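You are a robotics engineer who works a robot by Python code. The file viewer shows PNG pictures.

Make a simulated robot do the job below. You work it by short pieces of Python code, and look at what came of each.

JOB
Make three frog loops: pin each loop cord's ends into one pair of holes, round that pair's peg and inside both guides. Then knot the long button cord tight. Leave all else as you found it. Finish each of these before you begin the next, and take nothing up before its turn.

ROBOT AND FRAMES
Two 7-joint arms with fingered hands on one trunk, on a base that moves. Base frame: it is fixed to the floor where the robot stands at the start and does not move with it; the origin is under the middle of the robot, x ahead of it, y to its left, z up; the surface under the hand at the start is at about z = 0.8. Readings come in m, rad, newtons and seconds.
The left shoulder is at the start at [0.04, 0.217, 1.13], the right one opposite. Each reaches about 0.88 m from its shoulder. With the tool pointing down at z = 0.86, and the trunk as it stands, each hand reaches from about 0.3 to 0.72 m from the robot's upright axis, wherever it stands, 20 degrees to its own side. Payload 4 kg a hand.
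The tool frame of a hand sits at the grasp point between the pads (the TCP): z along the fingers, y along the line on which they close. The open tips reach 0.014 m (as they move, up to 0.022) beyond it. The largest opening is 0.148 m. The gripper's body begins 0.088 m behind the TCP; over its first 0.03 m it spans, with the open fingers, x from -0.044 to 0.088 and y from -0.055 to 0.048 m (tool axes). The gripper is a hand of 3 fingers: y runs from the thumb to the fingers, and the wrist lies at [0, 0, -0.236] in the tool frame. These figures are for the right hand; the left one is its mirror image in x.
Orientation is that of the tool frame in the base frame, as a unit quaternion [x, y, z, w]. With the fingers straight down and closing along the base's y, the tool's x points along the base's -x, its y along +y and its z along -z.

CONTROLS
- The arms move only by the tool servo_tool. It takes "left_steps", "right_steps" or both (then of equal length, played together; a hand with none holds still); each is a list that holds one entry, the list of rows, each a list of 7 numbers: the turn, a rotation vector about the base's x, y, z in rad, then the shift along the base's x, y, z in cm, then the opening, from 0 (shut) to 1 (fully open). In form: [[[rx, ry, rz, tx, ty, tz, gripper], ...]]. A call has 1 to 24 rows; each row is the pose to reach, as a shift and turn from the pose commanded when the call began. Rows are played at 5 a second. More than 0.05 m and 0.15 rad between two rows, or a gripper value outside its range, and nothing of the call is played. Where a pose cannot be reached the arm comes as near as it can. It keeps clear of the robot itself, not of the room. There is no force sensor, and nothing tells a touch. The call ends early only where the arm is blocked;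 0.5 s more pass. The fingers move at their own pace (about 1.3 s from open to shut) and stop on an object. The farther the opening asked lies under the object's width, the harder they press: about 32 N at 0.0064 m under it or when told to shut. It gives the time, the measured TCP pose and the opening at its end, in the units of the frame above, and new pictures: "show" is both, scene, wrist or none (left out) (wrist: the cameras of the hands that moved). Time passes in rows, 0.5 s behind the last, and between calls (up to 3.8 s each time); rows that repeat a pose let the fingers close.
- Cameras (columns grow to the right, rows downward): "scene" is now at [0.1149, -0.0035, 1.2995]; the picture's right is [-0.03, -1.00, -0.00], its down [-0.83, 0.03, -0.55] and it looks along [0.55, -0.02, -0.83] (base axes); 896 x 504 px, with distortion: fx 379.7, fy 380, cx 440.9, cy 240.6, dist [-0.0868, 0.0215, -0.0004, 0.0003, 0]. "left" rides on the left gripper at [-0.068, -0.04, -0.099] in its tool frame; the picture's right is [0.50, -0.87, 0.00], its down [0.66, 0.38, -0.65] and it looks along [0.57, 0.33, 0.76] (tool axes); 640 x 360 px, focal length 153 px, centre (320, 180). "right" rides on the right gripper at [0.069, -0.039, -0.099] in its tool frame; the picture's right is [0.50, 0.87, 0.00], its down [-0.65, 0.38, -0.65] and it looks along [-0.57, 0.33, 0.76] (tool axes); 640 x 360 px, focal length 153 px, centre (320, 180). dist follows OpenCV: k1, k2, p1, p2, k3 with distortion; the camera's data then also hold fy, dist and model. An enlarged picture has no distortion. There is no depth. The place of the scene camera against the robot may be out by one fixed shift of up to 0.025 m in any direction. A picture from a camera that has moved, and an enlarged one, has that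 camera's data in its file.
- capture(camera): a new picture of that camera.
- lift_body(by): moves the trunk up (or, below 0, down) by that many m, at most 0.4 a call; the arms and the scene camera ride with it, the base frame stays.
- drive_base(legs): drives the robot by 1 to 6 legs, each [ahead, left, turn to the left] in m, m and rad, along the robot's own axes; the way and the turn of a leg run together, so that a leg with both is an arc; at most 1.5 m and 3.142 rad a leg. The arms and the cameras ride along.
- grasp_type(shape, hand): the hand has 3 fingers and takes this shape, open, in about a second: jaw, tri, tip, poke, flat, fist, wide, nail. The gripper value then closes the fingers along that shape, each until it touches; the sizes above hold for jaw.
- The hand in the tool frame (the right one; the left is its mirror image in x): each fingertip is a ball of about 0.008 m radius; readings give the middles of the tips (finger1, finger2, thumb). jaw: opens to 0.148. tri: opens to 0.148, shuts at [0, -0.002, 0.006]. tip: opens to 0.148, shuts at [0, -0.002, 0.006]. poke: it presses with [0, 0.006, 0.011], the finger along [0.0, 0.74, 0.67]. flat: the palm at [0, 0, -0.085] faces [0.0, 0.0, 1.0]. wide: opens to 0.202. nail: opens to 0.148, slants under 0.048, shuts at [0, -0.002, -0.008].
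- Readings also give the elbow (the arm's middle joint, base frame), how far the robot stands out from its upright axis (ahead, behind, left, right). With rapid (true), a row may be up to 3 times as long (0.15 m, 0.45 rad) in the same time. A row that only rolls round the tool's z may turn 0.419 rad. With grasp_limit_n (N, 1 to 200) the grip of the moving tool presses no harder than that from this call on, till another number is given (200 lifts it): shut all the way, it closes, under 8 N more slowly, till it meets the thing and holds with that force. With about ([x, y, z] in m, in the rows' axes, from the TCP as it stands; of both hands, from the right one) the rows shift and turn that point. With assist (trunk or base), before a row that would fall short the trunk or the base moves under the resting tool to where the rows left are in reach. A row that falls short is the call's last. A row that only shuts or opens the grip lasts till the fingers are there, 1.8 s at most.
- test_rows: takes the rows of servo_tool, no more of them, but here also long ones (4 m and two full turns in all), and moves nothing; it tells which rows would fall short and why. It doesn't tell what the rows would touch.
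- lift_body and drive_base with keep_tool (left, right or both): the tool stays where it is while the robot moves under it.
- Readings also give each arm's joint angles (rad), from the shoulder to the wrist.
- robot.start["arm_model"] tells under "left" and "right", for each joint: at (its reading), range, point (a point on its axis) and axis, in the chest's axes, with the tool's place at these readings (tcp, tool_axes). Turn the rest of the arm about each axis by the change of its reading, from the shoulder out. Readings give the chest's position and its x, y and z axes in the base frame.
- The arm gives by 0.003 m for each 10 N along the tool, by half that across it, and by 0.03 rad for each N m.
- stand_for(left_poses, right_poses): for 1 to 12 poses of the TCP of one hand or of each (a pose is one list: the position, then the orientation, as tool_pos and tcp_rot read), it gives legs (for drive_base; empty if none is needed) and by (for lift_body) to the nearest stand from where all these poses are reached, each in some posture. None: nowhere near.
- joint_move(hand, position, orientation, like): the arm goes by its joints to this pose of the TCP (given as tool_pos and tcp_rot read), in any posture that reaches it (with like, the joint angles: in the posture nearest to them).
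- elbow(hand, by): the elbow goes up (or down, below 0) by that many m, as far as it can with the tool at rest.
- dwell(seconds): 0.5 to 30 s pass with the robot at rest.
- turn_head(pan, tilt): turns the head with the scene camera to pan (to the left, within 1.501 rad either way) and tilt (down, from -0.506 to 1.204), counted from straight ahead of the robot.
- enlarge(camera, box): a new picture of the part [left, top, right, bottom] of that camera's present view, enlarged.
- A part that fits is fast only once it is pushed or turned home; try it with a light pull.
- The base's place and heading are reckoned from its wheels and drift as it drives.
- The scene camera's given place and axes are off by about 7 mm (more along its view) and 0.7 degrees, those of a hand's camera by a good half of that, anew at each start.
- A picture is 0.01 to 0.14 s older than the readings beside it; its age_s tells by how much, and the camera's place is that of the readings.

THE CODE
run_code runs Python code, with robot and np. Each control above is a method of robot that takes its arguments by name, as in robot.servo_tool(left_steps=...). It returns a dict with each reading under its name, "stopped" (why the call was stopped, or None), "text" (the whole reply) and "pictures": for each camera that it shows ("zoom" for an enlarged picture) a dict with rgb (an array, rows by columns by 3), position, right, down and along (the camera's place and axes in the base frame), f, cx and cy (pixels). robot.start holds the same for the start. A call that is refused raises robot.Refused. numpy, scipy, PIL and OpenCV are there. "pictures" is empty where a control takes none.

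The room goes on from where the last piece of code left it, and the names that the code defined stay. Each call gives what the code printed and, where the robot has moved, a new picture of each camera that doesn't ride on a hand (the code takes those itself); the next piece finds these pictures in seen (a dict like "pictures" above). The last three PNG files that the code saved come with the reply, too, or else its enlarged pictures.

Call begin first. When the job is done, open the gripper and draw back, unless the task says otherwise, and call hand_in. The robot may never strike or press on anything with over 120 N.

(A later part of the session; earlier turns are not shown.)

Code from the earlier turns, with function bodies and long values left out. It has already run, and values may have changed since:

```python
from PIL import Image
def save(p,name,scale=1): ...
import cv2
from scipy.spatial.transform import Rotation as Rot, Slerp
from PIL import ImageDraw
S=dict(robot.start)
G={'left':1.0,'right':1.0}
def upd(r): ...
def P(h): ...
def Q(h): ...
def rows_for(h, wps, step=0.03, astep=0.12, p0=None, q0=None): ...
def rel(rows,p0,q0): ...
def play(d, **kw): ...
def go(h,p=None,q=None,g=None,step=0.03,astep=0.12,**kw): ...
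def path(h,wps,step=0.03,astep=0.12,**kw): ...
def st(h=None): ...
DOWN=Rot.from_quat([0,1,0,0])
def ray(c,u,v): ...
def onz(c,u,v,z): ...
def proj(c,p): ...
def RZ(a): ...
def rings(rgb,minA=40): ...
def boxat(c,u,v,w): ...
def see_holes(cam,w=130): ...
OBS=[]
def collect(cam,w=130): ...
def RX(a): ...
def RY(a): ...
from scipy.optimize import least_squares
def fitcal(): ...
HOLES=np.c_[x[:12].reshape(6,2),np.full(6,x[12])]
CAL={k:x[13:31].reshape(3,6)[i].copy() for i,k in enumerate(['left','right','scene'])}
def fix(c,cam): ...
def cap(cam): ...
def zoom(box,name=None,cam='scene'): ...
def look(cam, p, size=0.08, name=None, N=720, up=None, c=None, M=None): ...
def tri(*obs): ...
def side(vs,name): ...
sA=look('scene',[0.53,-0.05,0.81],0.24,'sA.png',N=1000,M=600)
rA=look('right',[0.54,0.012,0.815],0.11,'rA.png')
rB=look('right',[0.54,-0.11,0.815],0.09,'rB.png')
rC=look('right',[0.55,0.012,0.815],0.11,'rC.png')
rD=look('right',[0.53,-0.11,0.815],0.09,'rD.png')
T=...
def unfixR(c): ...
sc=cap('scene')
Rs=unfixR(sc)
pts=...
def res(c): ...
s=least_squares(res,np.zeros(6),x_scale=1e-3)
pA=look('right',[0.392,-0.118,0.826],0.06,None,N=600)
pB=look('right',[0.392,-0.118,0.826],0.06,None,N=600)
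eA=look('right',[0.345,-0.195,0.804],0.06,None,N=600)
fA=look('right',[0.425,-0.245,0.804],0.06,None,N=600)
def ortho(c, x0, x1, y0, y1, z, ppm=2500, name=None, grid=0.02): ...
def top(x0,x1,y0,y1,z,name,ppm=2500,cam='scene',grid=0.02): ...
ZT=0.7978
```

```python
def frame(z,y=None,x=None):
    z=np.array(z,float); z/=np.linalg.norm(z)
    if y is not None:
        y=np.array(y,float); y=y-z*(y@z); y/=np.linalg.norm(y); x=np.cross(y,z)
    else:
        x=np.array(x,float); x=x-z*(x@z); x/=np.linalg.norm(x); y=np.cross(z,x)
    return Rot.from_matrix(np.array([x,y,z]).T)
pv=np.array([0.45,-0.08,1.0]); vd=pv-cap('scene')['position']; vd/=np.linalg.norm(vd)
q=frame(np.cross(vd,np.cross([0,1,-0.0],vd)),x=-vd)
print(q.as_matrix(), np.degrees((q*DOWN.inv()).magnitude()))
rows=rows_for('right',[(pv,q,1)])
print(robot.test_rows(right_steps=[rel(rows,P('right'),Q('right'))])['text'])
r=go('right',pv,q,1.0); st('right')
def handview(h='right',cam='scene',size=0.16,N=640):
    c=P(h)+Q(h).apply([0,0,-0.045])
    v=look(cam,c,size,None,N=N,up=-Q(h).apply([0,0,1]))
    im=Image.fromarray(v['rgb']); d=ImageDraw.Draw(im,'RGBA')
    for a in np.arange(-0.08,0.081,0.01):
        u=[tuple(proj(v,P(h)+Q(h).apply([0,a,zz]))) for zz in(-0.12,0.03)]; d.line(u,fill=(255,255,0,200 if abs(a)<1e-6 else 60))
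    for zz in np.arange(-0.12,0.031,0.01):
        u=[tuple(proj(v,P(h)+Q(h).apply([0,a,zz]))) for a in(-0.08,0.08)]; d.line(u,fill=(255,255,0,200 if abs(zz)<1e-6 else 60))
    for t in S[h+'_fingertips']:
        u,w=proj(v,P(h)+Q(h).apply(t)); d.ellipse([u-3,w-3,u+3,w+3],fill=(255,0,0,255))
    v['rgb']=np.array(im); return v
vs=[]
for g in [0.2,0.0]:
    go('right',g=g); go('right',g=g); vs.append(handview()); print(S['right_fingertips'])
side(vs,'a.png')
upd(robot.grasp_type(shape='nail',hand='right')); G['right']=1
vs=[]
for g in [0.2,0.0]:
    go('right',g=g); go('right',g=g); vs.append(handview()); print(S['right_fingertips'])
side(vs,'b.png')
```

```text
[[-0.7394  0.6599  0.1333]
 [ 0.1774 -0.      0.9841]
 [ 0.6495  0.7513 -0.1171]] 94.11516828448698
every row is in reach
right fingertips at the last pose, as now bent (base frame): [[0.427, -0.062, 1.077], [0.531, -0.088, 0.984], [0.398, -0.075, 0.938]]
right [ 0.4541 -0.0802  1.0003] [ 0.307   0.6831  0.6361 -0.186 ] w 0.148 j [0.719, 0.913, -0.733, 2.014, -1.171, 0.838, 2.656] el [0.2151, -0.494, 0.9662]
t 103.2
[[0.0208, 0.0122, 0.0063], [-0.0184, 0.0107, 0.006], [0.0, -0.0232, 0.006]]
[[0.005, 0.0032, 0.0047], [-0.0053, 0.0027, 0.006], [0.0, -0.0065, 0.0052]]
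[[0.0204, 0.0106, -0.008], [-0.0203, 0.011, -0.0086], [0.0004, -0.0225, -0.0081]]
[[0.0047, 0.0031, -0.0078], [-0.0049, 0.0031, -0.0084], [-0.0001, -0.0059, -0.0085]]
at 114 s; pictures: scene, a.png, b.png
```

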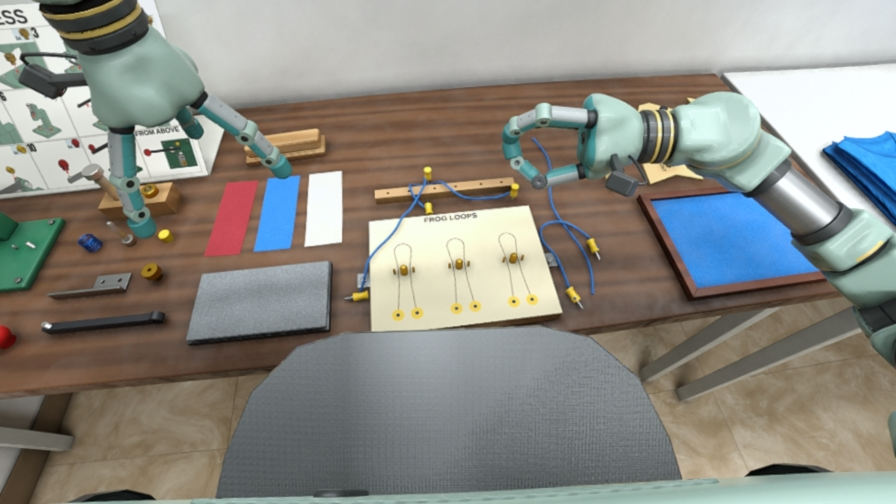

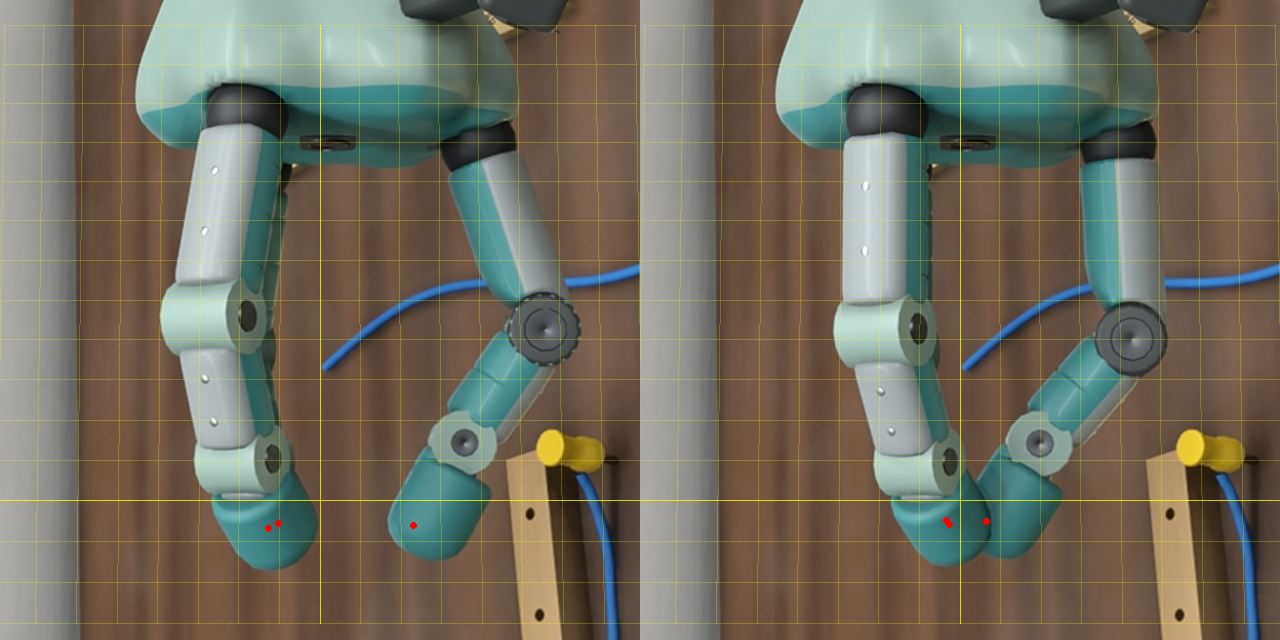

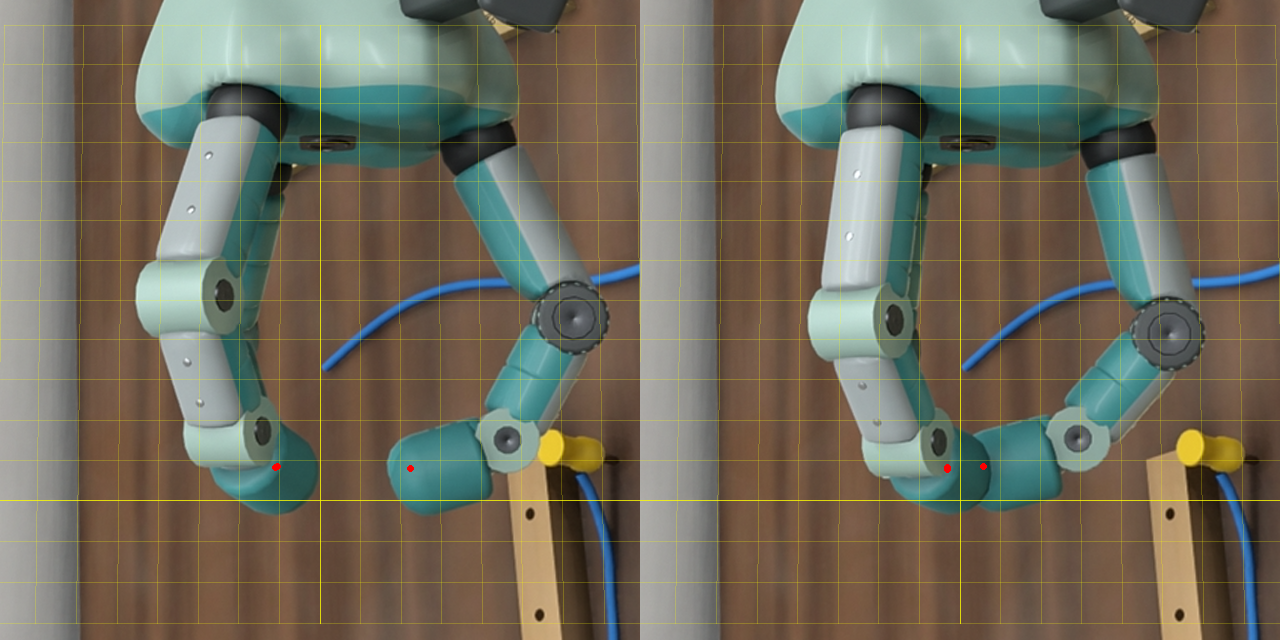

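```python
upd(robot.grasp_type(shape='jaw',hand='right')); G['right']=1
def goto(h,p,q=None,g=None,n=2,tol=0.0005,**kw):
    p=np.array(p,float); q=q if q is not None else Q(h)
    r=go(h,p,q,g,**kw)
    for i in range(n):
        if r.get('stopped'): break
        if np.linalg.norm(P(h)-p)<tol and (Q(h)*q.inv()).magnitude()<0.006: break
        r=go(h,p,q)
    return r
def nudge(h,d,g=None,step=0.01,rot=None,**kw):
    return go(h,P(h)+np.array(d,float),Q(h) if rot is None else rot*Q(h),g,step=step,**kw)
def hold(h,n=2,g=None,**kw):
    g=G[h] if g is None else g
    return play({h:[(P(h),Q(h),g)]*n},**kw)
def mark(v,pts,col=(255,0,0),r=4):
    im=Image.fromarray(v['rgb']); d=ImageDraw.Draw(im)
    for p in np.atleast_2d(pts):
        u,w=proj(v,p); d.line([u-r,w,u+r,w],fill=col); d.line([u,w-r,u,w+r],fill=col)
    v=dict(v); v['rgb']=np.array(im); return v
pb=np.array([0.5718,0.0157,0.8327])
go('right',[0.52,-0.08,0.95],RZ(66)*DOWN,0.3)
goto('right',pb+[0,0,0.03],RZ(66)*DOWN,0.16); hold('right'); st('right'); print(S['right_fingertips'])
v1=look('right',pb,0.08,N=600); v2=look('scene',pb,0.1,N=600)
side([mark(v1,[pb,P('right')]),mark(v2,[pb,P('right')])],'a.png')
```

```text
right [0.5724 0.0162 0.8619] [-0.5459  0.8378  0.002   0.001 ] w 0.023 j [1.571, 0.075, -1.682, 1.143, -2.07, 1.761, 0.935] el [0.4009, -0.2135, 1.1275]
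t 123.8
[[0.0162, 0.0106, 0.0064], [-0.0181, 0.0104, 0.0065], [0.0003, -0.0195, 0.0062]]
at 124 s; pictures: scene, a.png
```

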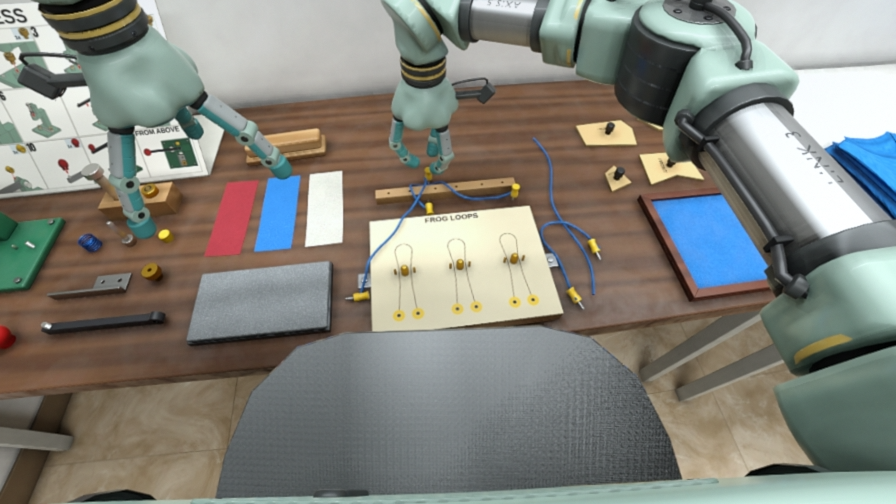

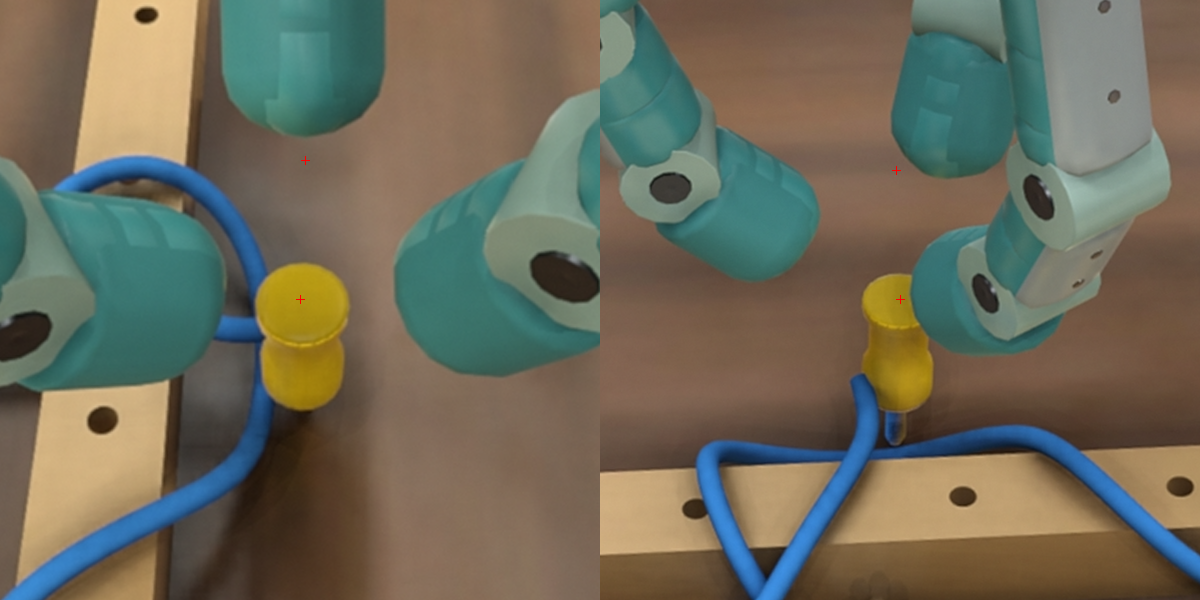

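```python
goto('right',[0.5718,0.0160,0.8318],RZ(66)*DOWN,step=0.008,n=1); st('right')
v1=look('right',pb,0.08,N=600); v2=look('scene',pb,0.1,N=600)
side([mark(v1,[pb,P('right')]),mark(v2,[pb,P('right')])],'a.png')
hold('right',4,0.0,grasp_limit_n=12); st('right'); print(S['right_fingertips'])
v1=look('right',pb,0.08,N=600); v2=look('scene',pb,0.1,N=600)
side([mark(v1,[pb,P('right')]),mark(v2,[pb,P('right')])],'b.png')
```

```text
right [0.5708 0.0153 0.8321] [-0.5459  0.8378 -0.001   0.002 ] w 0.0232 j [1.52, 0.072, -1.695, 1.136, -2.094, 1.712, 0.962] el [0.406, -0.2134, 1.1062]
t 125.8
right [0.571  0.0154 0.8324] [-0.5459  0.8378 -0.001   0.003 ] w 0.0021 j [1.52, 0.072, -1.695, 1.134, -2.094, 1.71, 0.96] el [0.406, -0.2146, 1.1106]
t 127.5
[[0.0087, 0.0051, 0.0068], [-0.0071, 0.0035, 0.006], [-0.0006, -0.0092, 0.0059]]
at 128 s; pictures: scene, a.png, b.png
```

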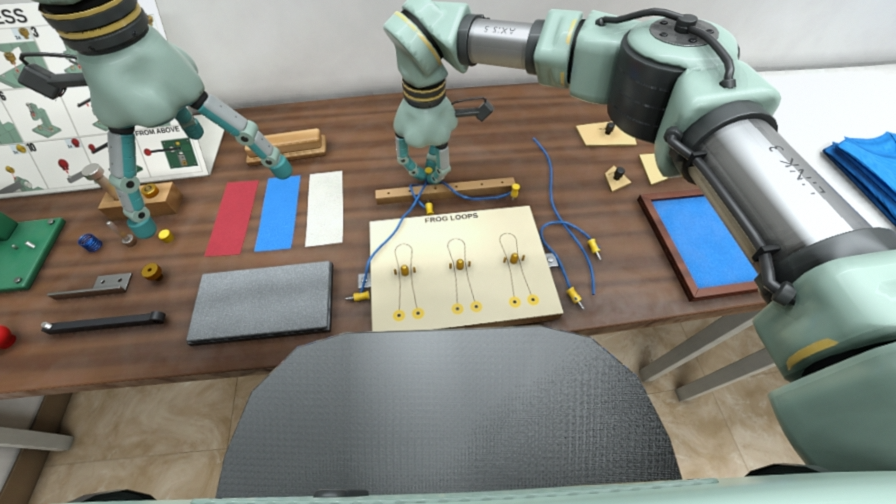

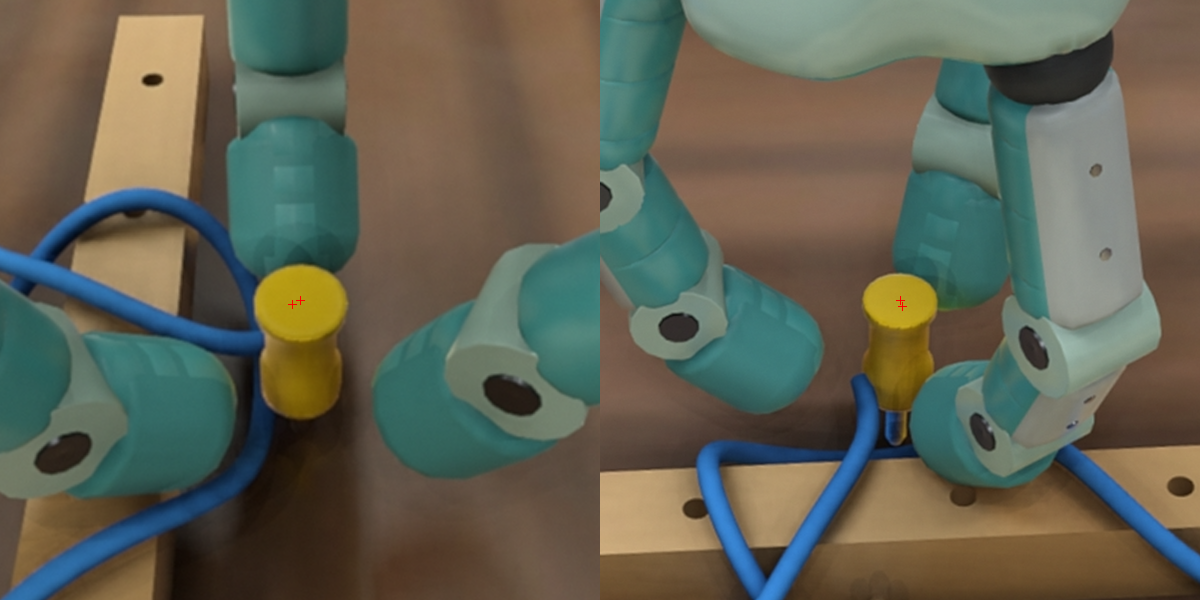

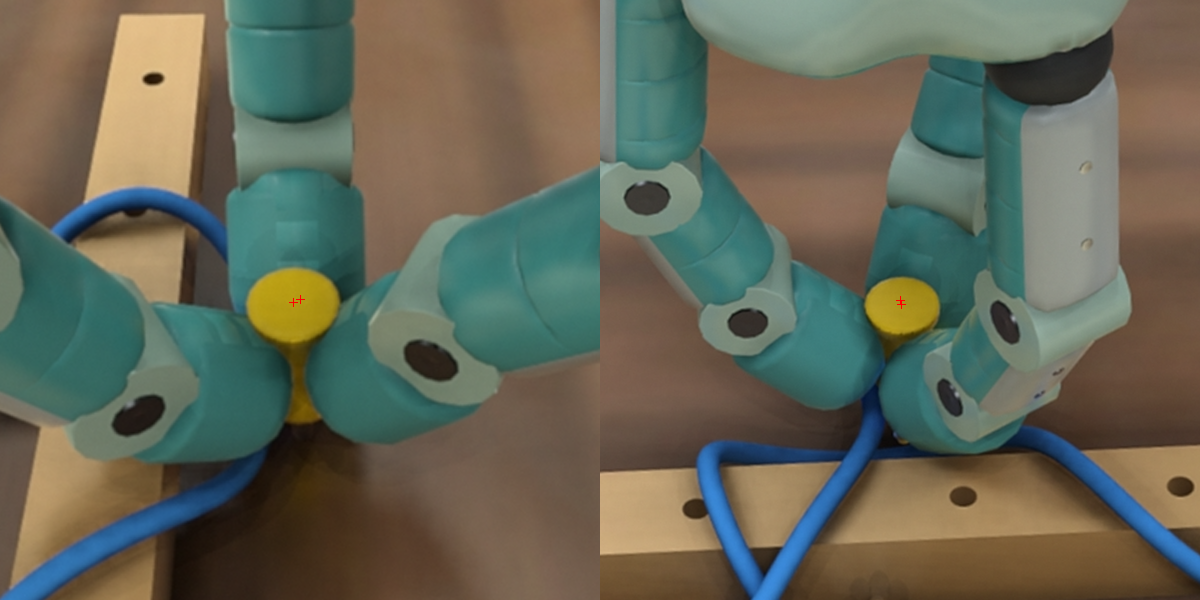

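```python
nudge('right',[0,0,0.045],step=0.008); st('right'); print(S['right_fingertips'])
p=P('right')
v1=look('right',p-[0,0,0.015],0.08,N=600); v2=look('scene',p-[0,0,0.015],0.12,N=600)
side([mark(v1,[p,p-[0,0,.035]]),mark(v2,[p,p-[0,0,.035]])],'a.png')
```

```text
right [0.5688 0.0152 0.8735] [-0.5459  0.8378 -0.001   0.003 ] w 0.0014 j [1.599, 0.082, -1.684, 1.168, -2.061, 1.773, 0.946] el [0.407, -0.2165, 1.1385]
t 129.5
[[0.0077, 0.0055, 0.0057], [-0.0071, 0.0035, 0.006], [-0.0006, -0.0092, 0.0059]]
at 129 s; pictures: scene, a.png
```

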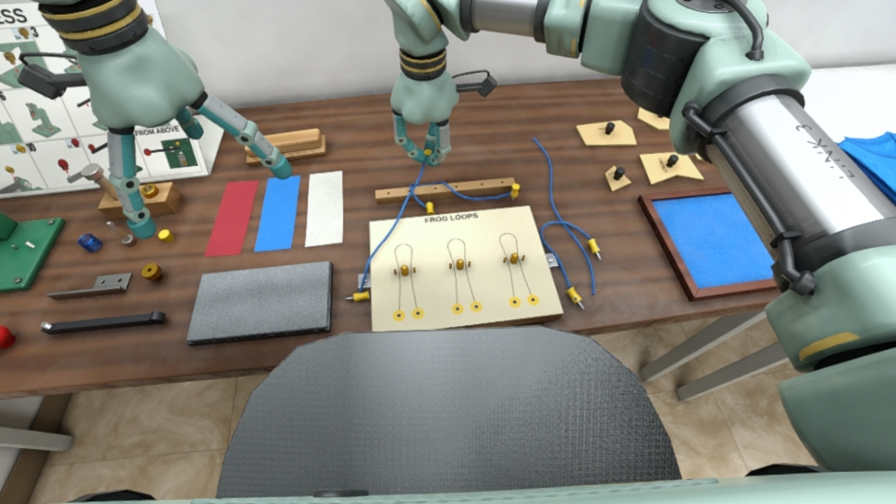

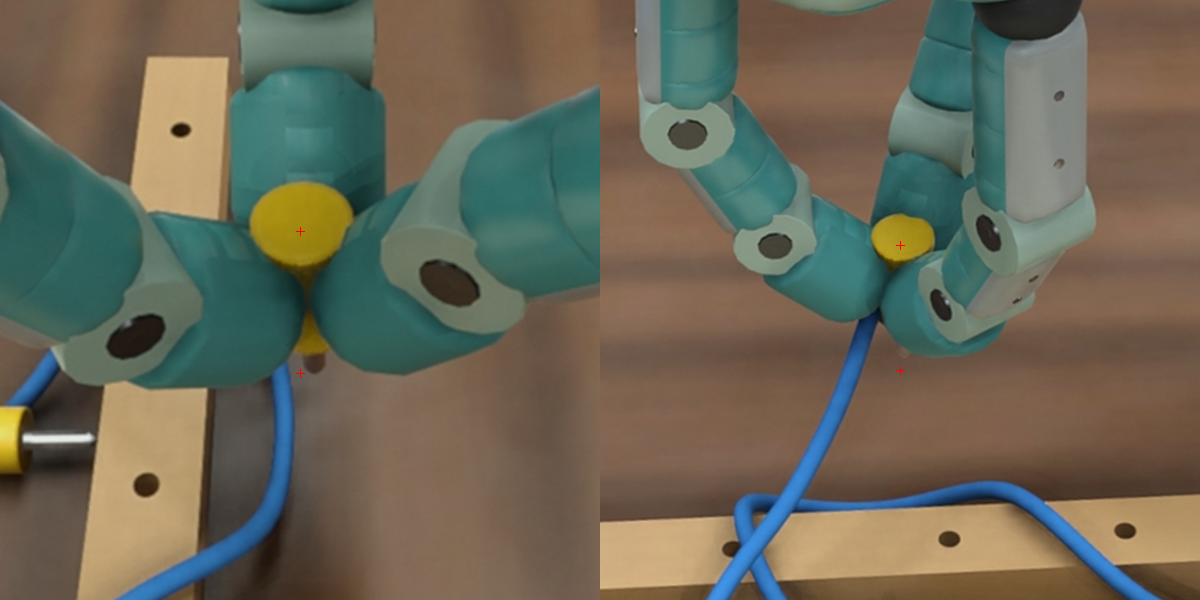

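```python
CAMT={}
for h in ['left','right']:
    c=cap(h); Rt=Q(h).as_matrix()
    CAMT[h]=(Rt.T@(c['position']-P(h)),Rt.T@np.array([c['right'],c['down'],c['along']]).T)
print(CAMT)
def viewpose(h,C,T,roll=0,vpix=95,upix=320):
    C=np.array(C,float); a=np.array(T)-C; a/=np.linalg.norm(a)
    dn=np.array([0,0,1.])-a*a[2]; dn/=np.linalg.norm(dn); dn=Rot.from_rotvec(a*np.radians(roll)).apply(dn)
    rt=np.cross(dn,a); Rl=np.array([rt,dn,a]).T
    d=np.array([(upix-320)/153,(vpix-180)/153,1]); d/=np.linalg.norm(d)
    ax=np.cross(d,[0,0,1]); Rc=Rl@Rot.from_rotvec(ax/np.linalg.norm(ax)*np.arccos(d[2])).as_matrix()
    Rt=Rc@CAMT[h][1].T
    return C-Rt@CAMT[h][0],Rot.from_matrix(Rt)
def test(h,wps):
    rows=rows_for(h,wps,step=0.2,astep=0.5)
    t=robot.test_rows(**{h+'_steps':[rel(rows,P(h),Q(h))]})['text']; return t
for roll in [-60,-30,0,30,60]:
    p,q=viewpose('left',[0.35,0.26,0.87],HOLES[1]+[0,0,.01],roll)
    print(roll,p,q.apply([0,0,1]),np.degrees((q*Q('left').inv()).magnitude()).round(),test('left',[(p+[0,0,.08],q,0),(p,q,0)])[:200])
path('right',[([0.50,0.035,0.90],RZ(45)*DOWN,0),([0.42,0.035,0.91],RZ(10)*DOWN,0),([0.35,0.033,0.895],RZ(-30)*DOWN,0)],step=0.015); st('right')
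```

```text
{'left': (array([-0.0712, -0.0422, -0.1003]), array([[ 0.4996,  0.658 ,  0.5635],
       [-0.8663,  0.375 ,  0.3301],
       [ 0.0059, -0.6531,  0.7573]])), 'right': (array([ 0.0629, -0.0358, -0.0946]), array([[ 0.4995, -0.6543, -0.5677],
       [ 0.8663,  0.3792,  0.3253],
       [ 0.0024, -0.6543,  0.7563]]))}
-60 [0.3838 0.1349 0.8805] [-0.3139 -0.9093 -0.2733] 84.0 every row is in reach
left fingertips at the last pose, as now bent (base frame): [[0.311, 0.138, 0.922], [0.445, 0.093, 0.916], [0.384, 0.15, 0.801]]
-30 [0.3611 0.1345 0.9022] [-0.2364 -0.9086 -0.3444] 72.0 every row is in reach
left fingertips at the last pose, as now bent (base frame): [[0.278, 0.146, 0.903], [0.393, 0.092, 0.966], [0.402, 0.141, 0.833]]
0 [0.3309 0.1378 0.91  ] [-0.1346 -0.9199 -0.3683] 69.0 every row is in reach
left fingertips at the last pose, as now bent (base frame): [[0.26, 0.155, 0.87], [0.324, 0.1, 0.985], [0.401, 0.135, 0.87]]
30 [0.3012 0.1438 0.9018] [-0.0357 -0.9403 -0.3385] 77.0 every row is in reach
left fingertips at the last pose, as now bent (base frame): [[0.261, 0.162, 0.833], [0.255, 0.113, 0.966], [0.381, 0.132, 0.903]]
60 [0.28   0.1509 0.8798] [ 0.0336 -0.9642 -0.2631] 93.0 every row is in reach
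left fingertips at the last pose, as now bent (base frame): [[0.281, 0.164, 0.8], [0.206, 0.13, 0.916], [0.348, 0.134, 0.921]]
right [0.3525 0.0312 0.8977] [ 0.258   0.9661 -0.001   0.001 ] w 0.0014 j [1.34, 0.117, -1.302, 2.039, -2.604, 2.424, 3.04] el [0.3994, -0.2305, 1.0513]
t 133.6
at 134 s; pictures: scene
```

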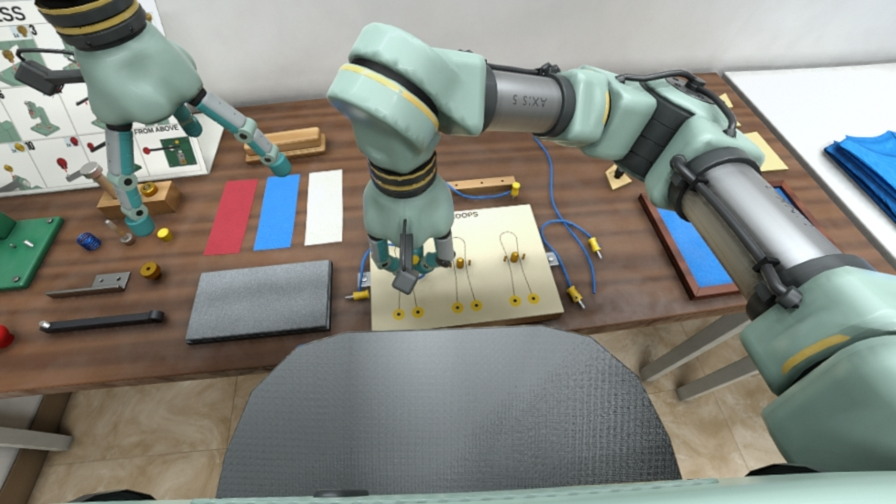

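```python
go('right',[0.33,0.033,0.885],RZ(10)*DOWN,step=0.015); st('right')
hold('left',2,0.0,grasp_limit_n=10)
p,q=viewpose('left',[0.36,0.27,0.875],HOLES[1]+[0,0,.01],-10)
path('left',[(p+[0,0.03,.08],q,0),(p,q,0)]); st('left')
v1=look('left',HOLES[1]+[0.02,0,.02],0.2,'a.png',N=900,M=700)
save(cap('right'),'b.png',1.5)
```

```text
right [0.3296 0.0335 0.8848] [-0.086   0.9963  0.002  -0.001 ] w 0.0014 j [1.36, 0.12, -1.395, 2.105, -2.499, 2.264, 2.534] el [0.3973, -0.2308, 1.0603]
t 135.4
left [0.3444 0.1471 0.9141] [ 0.7139 -0.4239  0.176   0.5289] w 0.0001 j [0.798, 1.148, -1.021, 2.037, -1.114, 1.196, 0.609] el [0.1749, 0.537, 1.0227]
t 145.2
at 145 s; pictures: scene, a.png, b.png
```

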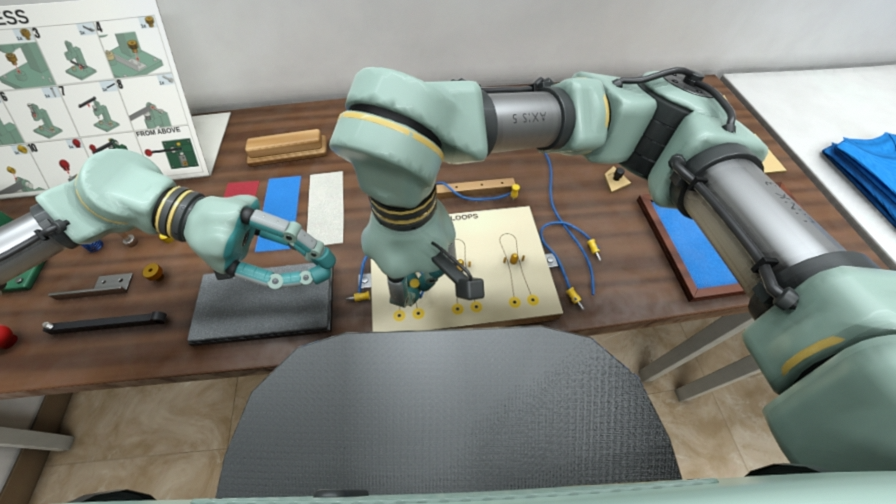

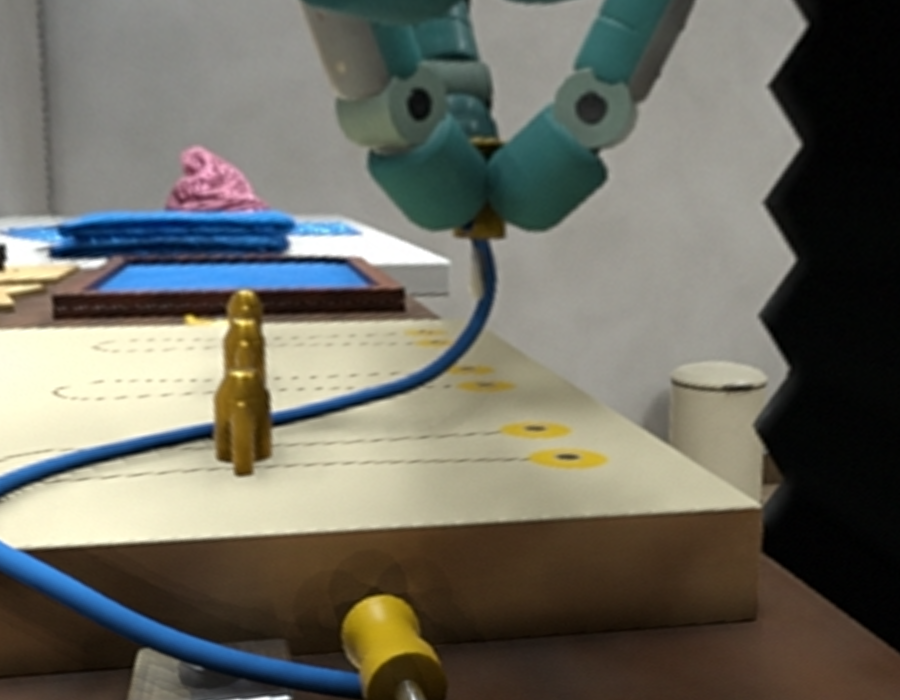

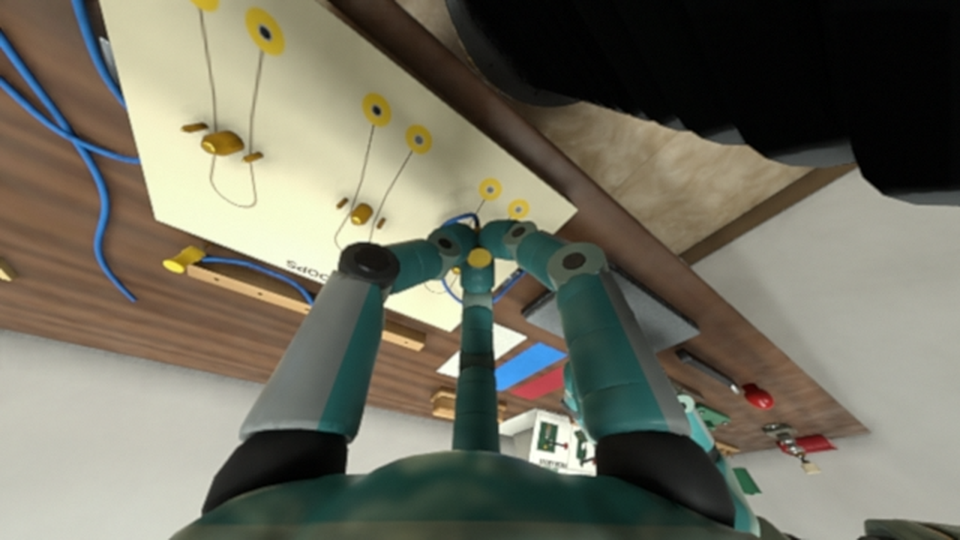

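```python
goto('right',HOLES[1]+[0,0,0.034+0.006],RZ(10)*DOWN,step=0.008,n=1); st('right')
def pair(p,size=0.05,cams=('left','right'),N=600,marks=None,name='a.png'):
    vs=[look(c,p,size,N=N) for c in cams]
    side([mark(v,marks) if marks is not None else v for v in vs],name); return vs
vL,vR=pair(HOLES[1]+[0,0,0.015],0.055,marks=[HOLES[1],P('right')])
```

```text
right [0.3152 0.0334 0.8605] [-0.089  0.996 -0.001  0.003] w 0.0014 j [1.314, 0.113, -1.443, 2.145, -2.552, 2.248, 2.58] el [0.3947, -0.2286, 1.0439]
t 147.3
at 147 s; pictures: scene, a.png
```

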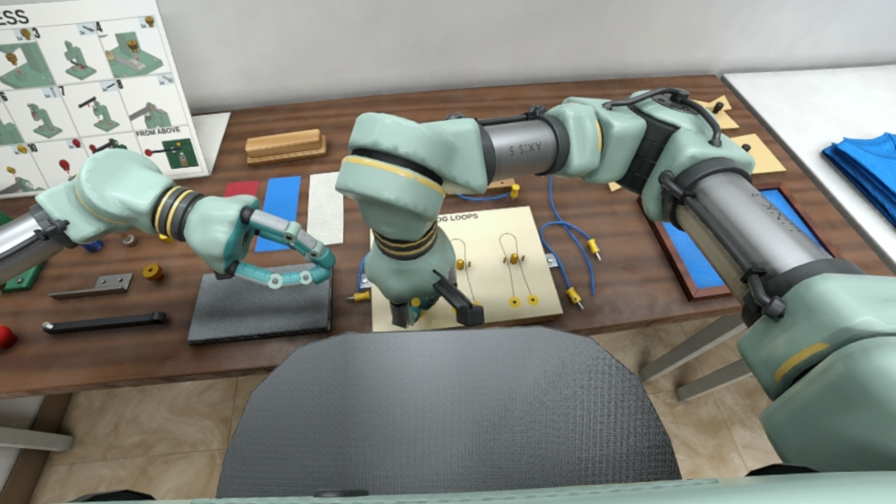

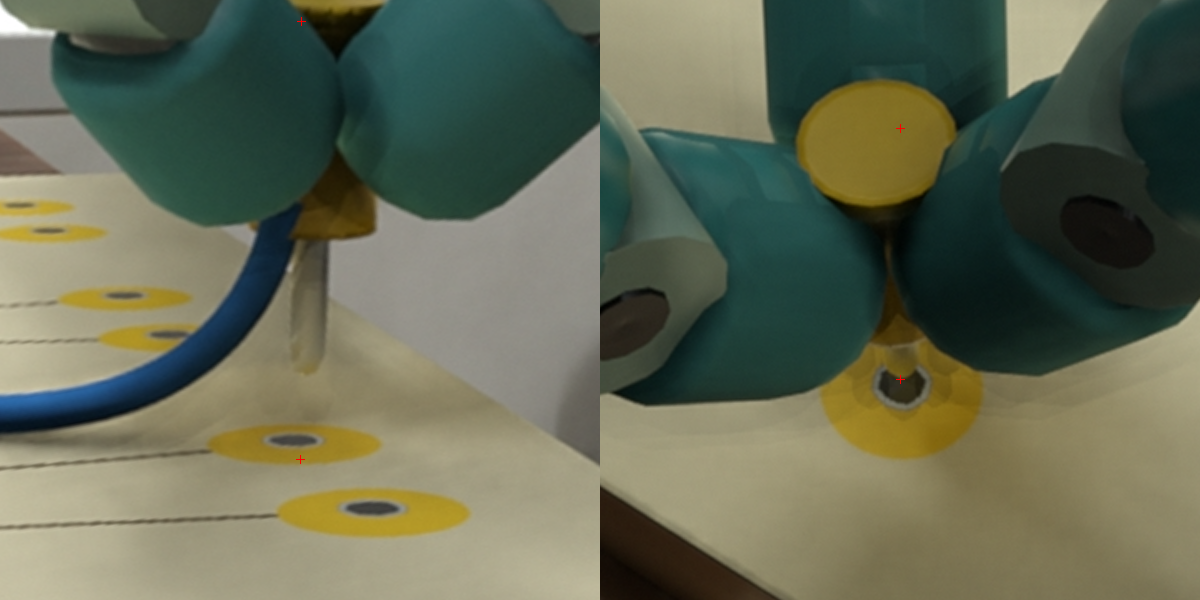

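```python
def anchor(v,p,u,w):
    o,d=ray(v,u,w); e=(p-o)-d*((p-o)@d); v=dict(v); v['position']=o+e; return v
aL=anchor(vL,HOLES[1],293,440); aR=anchor(vR,HOLES[1],301,385)
print(aL['position']-vL['position'],aR['position']-vR['position'])
tip,e=tri((aL,307,372),(aR,303,368)); print(tip-HOLES[1],e)
tp,e=tri((aL,338,-5),(aR,277,143)); print(tp-HOLES[1],e,tp-tip,np.linalg.norm(tp-tip))
print(tip-P('right'))
```

```text
[-0.0006  0.0005 -0.0018] [0.0003 0.0004 0.0003]
[-0.0013 -0.0011  0.0062] [0.2, 0.2]
[-0.0034  0.0003  0.0414] [0.7, 0.7] [-0.0021  0.0015  0.0351] 0.0352371143758308
[-0.0011 -0.0009 -0.0342]
at 147 s; pictures: none, as the robot has not moved
```

```python
def inhand(h,tip,top): return Q(h).inv().apply(tip-P(h)),Q(h).inv().apply((top-tip)/np.linalg.norm(top-tip))
def align(a,b):
    a=np.array(a,float)/np.linalg.norm(a);b=np.array(b,float)/np.linalg.norm(b); ax=np.cross(a,b); s=np.linalg.norm(ax)
    return Rot.from_rotvec(ax/s*np.arctan2(s,a@b)) if s>1e-9 else Rot.identity()
tT,aT=inhand('right',tip,tp)
qI=align(Q('right').apply(aT),[0,0,1])*Q('right')
goto('right',HOLES[1]+[0,0,0.0025]-qI.apply(tT),qI,step=0.004,n=2,tol=0.0004); st('right')
print(P('right')+Q('right').apply(tT)-HOLES[1])
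vL,vR=pair(HOLES[1]+[0,0,0.015],0.055,marks=[HOLES[1],P('right')])
```

```text
right [0.3188 0.0323 0.8574] [-0.085   0.9958  0.021  -0.025 ] w 0.0014 j [1.272, 0.154, -1.401, 2.119, -2.515, 2.211, 2.539] el [0.3896, -0.2447, 1.0332]
t 149.8
[ 0.0002 -0.0009  0.0032]
at 150 s; pictures: scene, a.png
```

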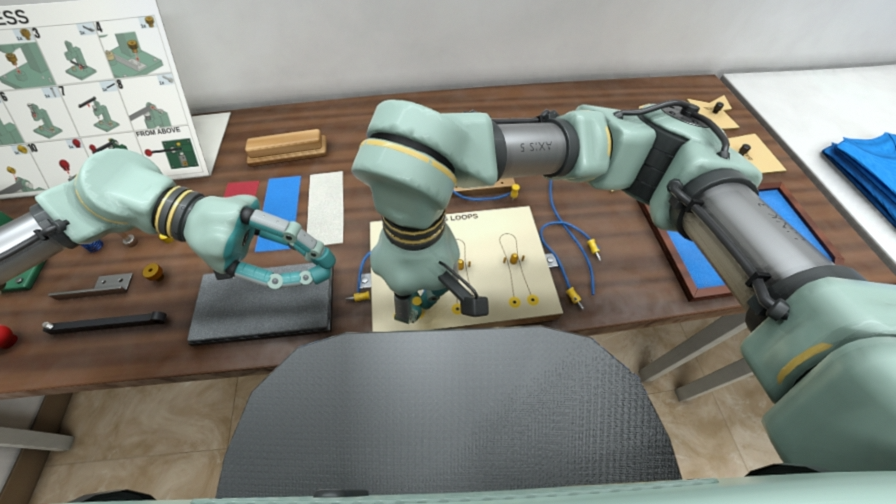

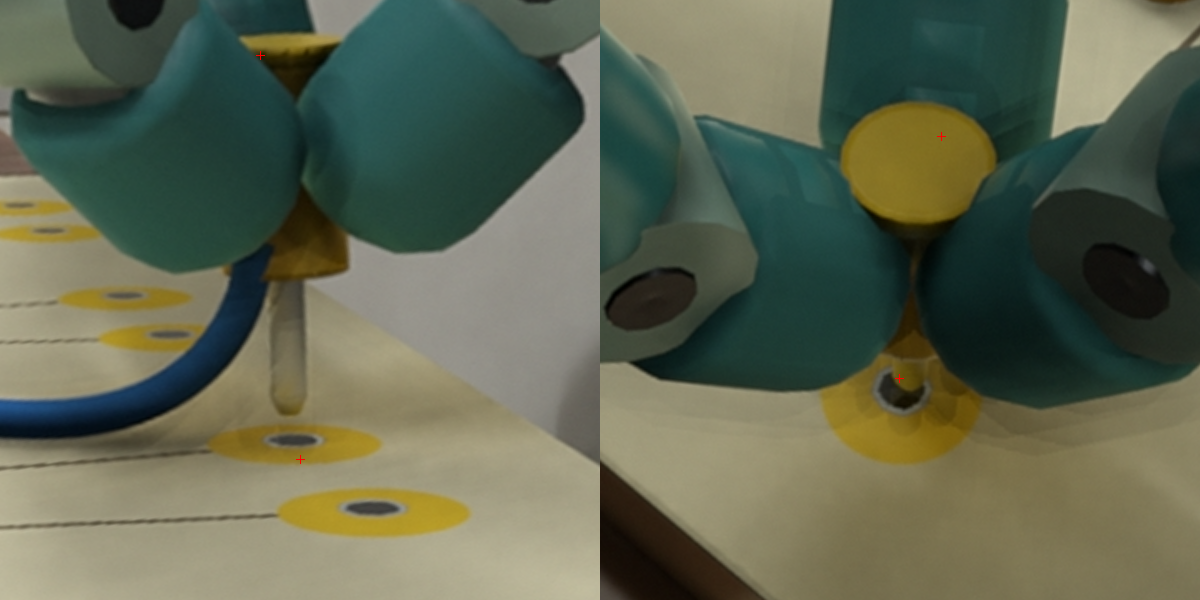

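```python
aL=anchor(vL,HOLES[1],293,440); aR=anchor(vR,HOLES[1],301,389)
tip,e=tri((aL,289,412),(aR,308,381)); d=tip-HOLES[1]; print(d,e)
nudge('right',[-d[0],-d[1],-0.001]); st('right')
nudge('right',[0,0,-0.006],step=0.002); st('right')
vL,vR=pair(HOLES[1]+[0,0,0.015],0.055,marks=[HOLES[1],P('right')])
```

```text
[ 0.0002 -0.0008  0.0025] [0.0, 0.0]
right [0.3178 0.0333 0.8579] [-0.085   0.9958  0.021  -0.025 ] w 0.0014 j [1.271, 0.15, -1.401, 2.117, -2.515, 2.21, 2.541] el [0.3894, -0.2398, 1.0287]
t 150.4
right [0.3167 0.0314 0.8503] [-0.086   0.9957  0.022  -0.025 ] w 0.0013 j [1.26, 0.157, -1.41, 2.122, -2.525, 2.201, 2.543] el [0.3884, -0.2453, 1.0234]
t 151.6
at 152 s; pictures: scene, a.png
```

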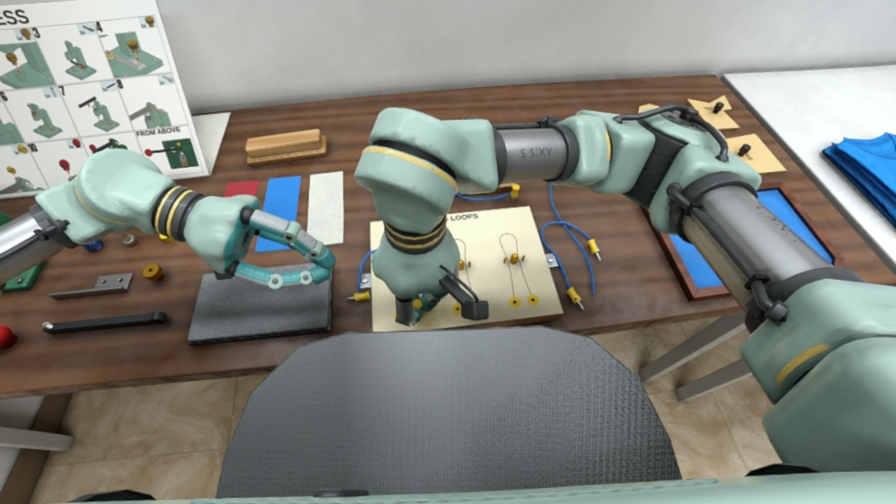

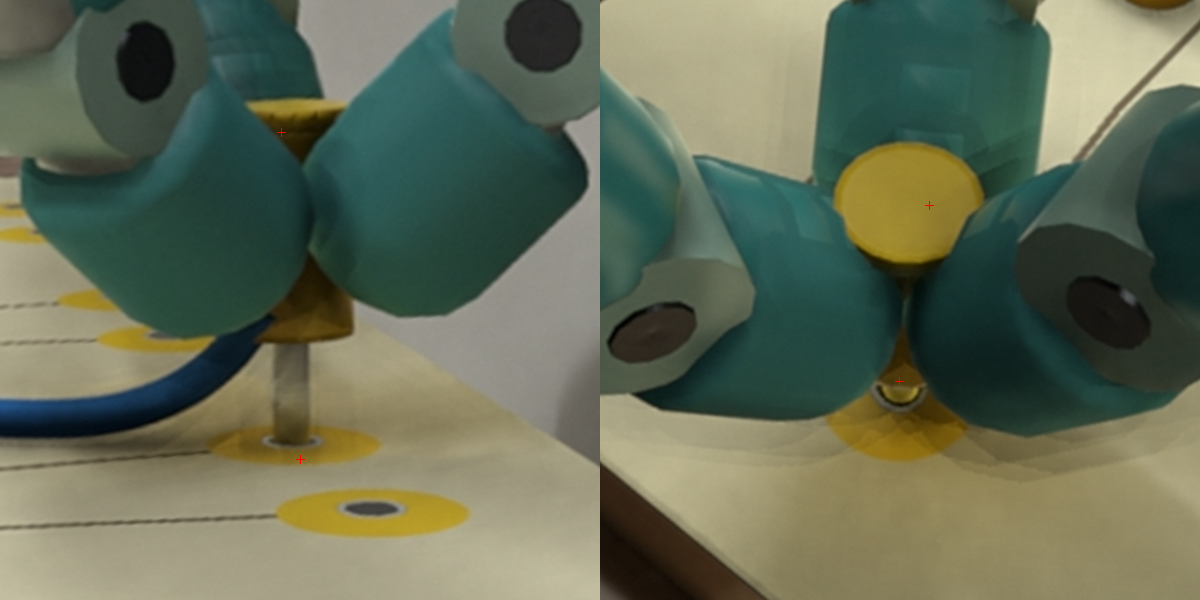

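```python
nudge('right',[0,0,-0.006],step=0.002); st('right')
v1=look('left',HOLES[1]+[0,0,0.012],0.055,N=600)
nudge('right',[0,0,-0.004],step=0.002); st('right')
v2=look('left',HOLES[1]+[0,0,0.012],0.055,N=600)
side([v1,v2],'a.png')
```

```text
right [0.3197 0.0331 0.8459] [-0.086   0.9957  0.023  -0.025 ] w 0.0008 j [1.251, 0.159, -1.417, 2.119, -2.532, 2.194, 2.541] el [0.3916, -0.2471, 1.0222]
t 152.6
right [0.318  0.0325 0.8425] [-0.085   0.9958  0.022  -0.025 ] w 0.0011 j [1.244, 0.159, -1.424, 2.114, -2.539, 2.187, 2.541] el [0.3898, -0.2476, 1.0214]
t 153.5
at 153 s; pictures: scene, a.png
```

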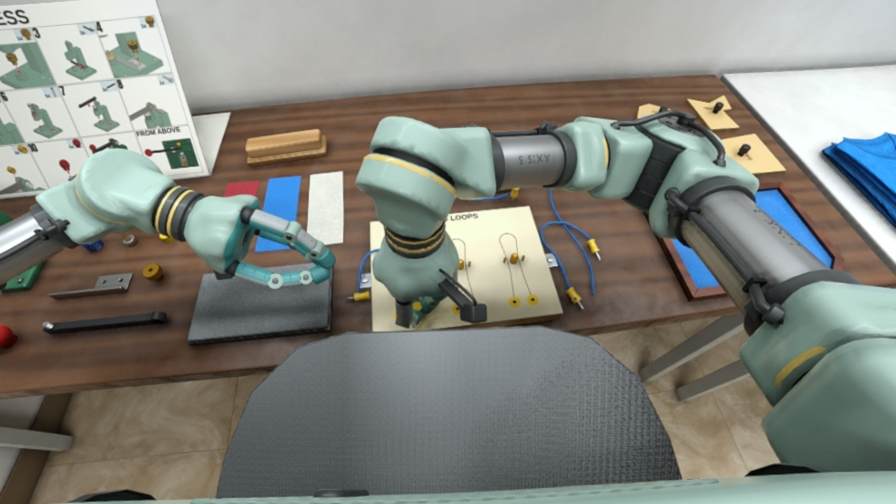

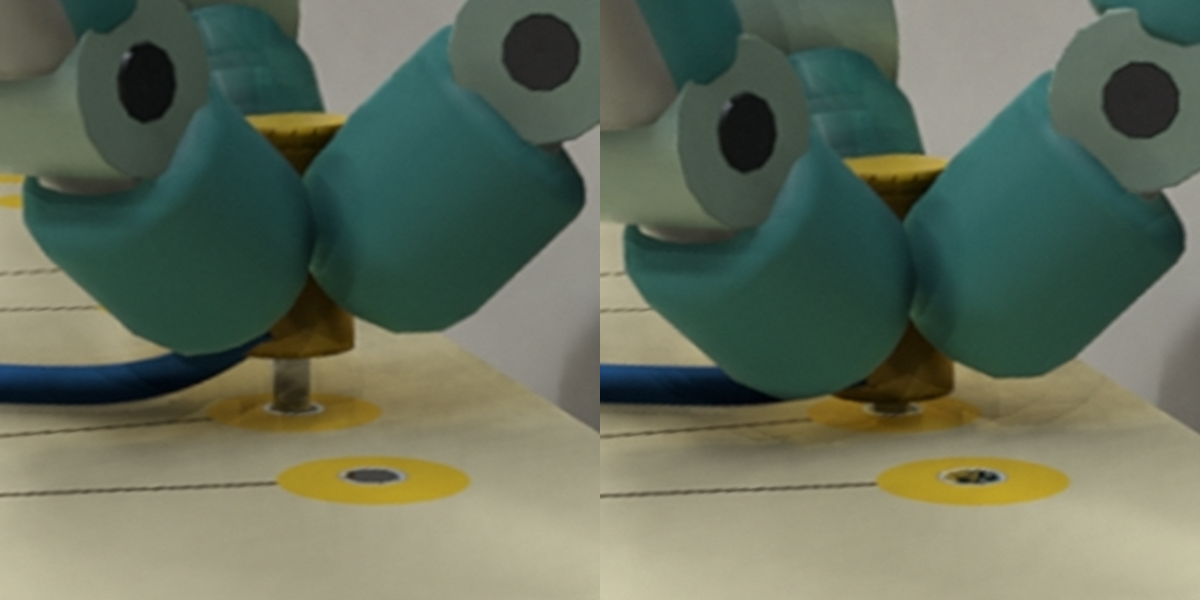

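```python
nudge('right',[0,0,-0.0035],step=0.0015); st('right')
v1=look('left',HOLES[1]+[0,0,0.012],0.055,N=600)
nudge('right',[0,0,0.002],step=0.002)
hold('right',3,0.13); st('right')
v2=look('left',HOLES[1]+[0,0,0.012],0.055,N=600)
side([v1,v2],'a.png')
```

```text
right [0.3179 0.0315 0.8393] [-0.086   0.9957  0.023  -0.025 ] w 0.0012 j [1.241, 0.159, -1.428, 2.11, -2.543, 2.183, 2.539] el [0.3891, -0.2472, 1.0174]
t 154.2
right [0.3183 0.0329 0.8378] [-0.086   0.9957  0.021  -0.026 ] w 0.0192 j [1.239, 0.157, -1.431, 2.11, -2.545, 2.182, 2.541] el [0.3891, -0.2472, 1.0174]
t 156.6
at 157 s; pictures: scene, a.png
```

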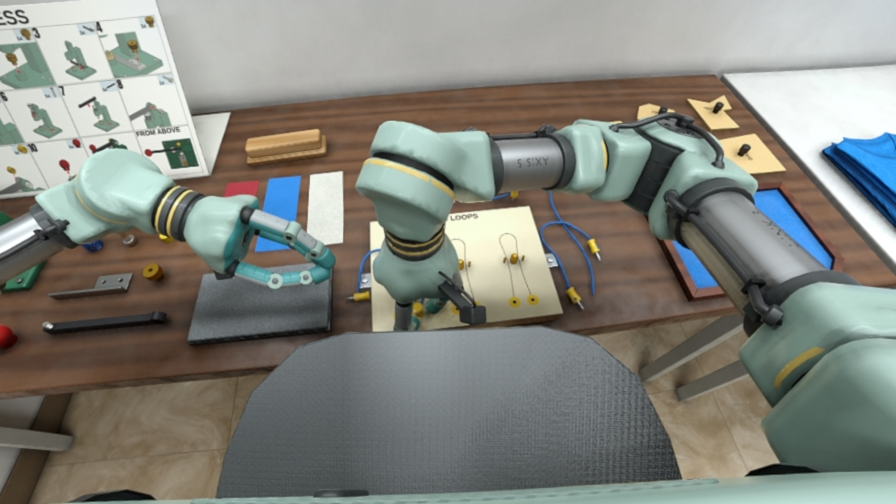

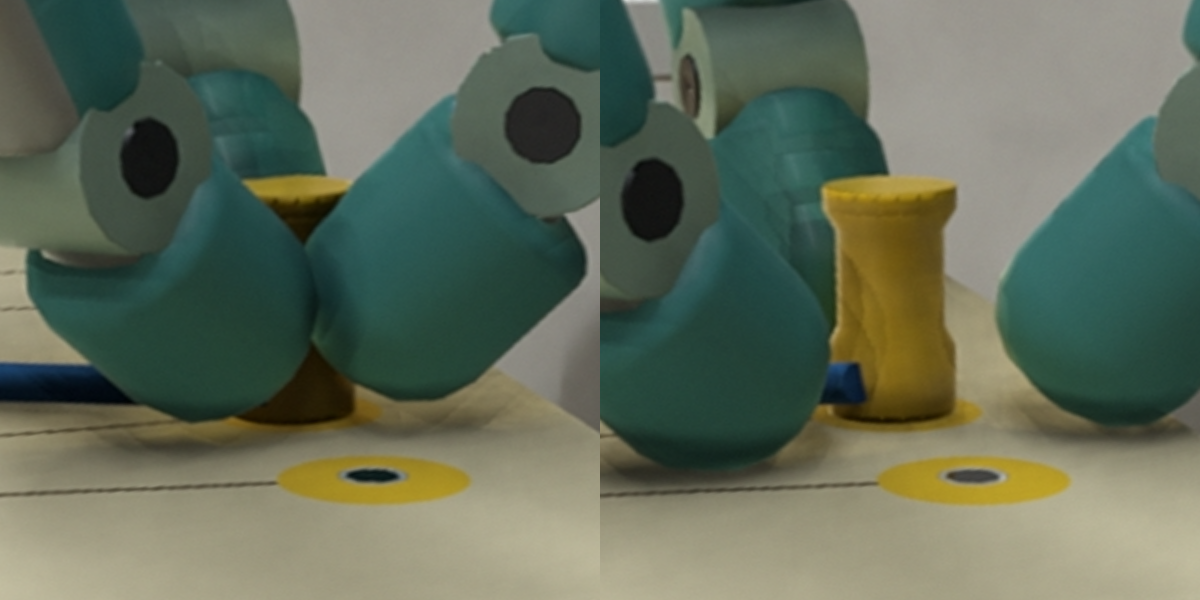

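```python
nudge('right',[0,0,0.05],step=0.01)
go('right',[0.38,-0.2,0.98],RZ(10)*DOWN)
v=look('left',[0.37,0.07,0.82],0.2,'b.png',N=900,M=600)
go('left',P('left')+[0,0.06,0.06])
_=top(0.29,0.53,-0.06,0.18,ZT+0.006,'a.png',ppm=3500)
```

```text
at 162 s; pictures: scene, b.png, a.png
```

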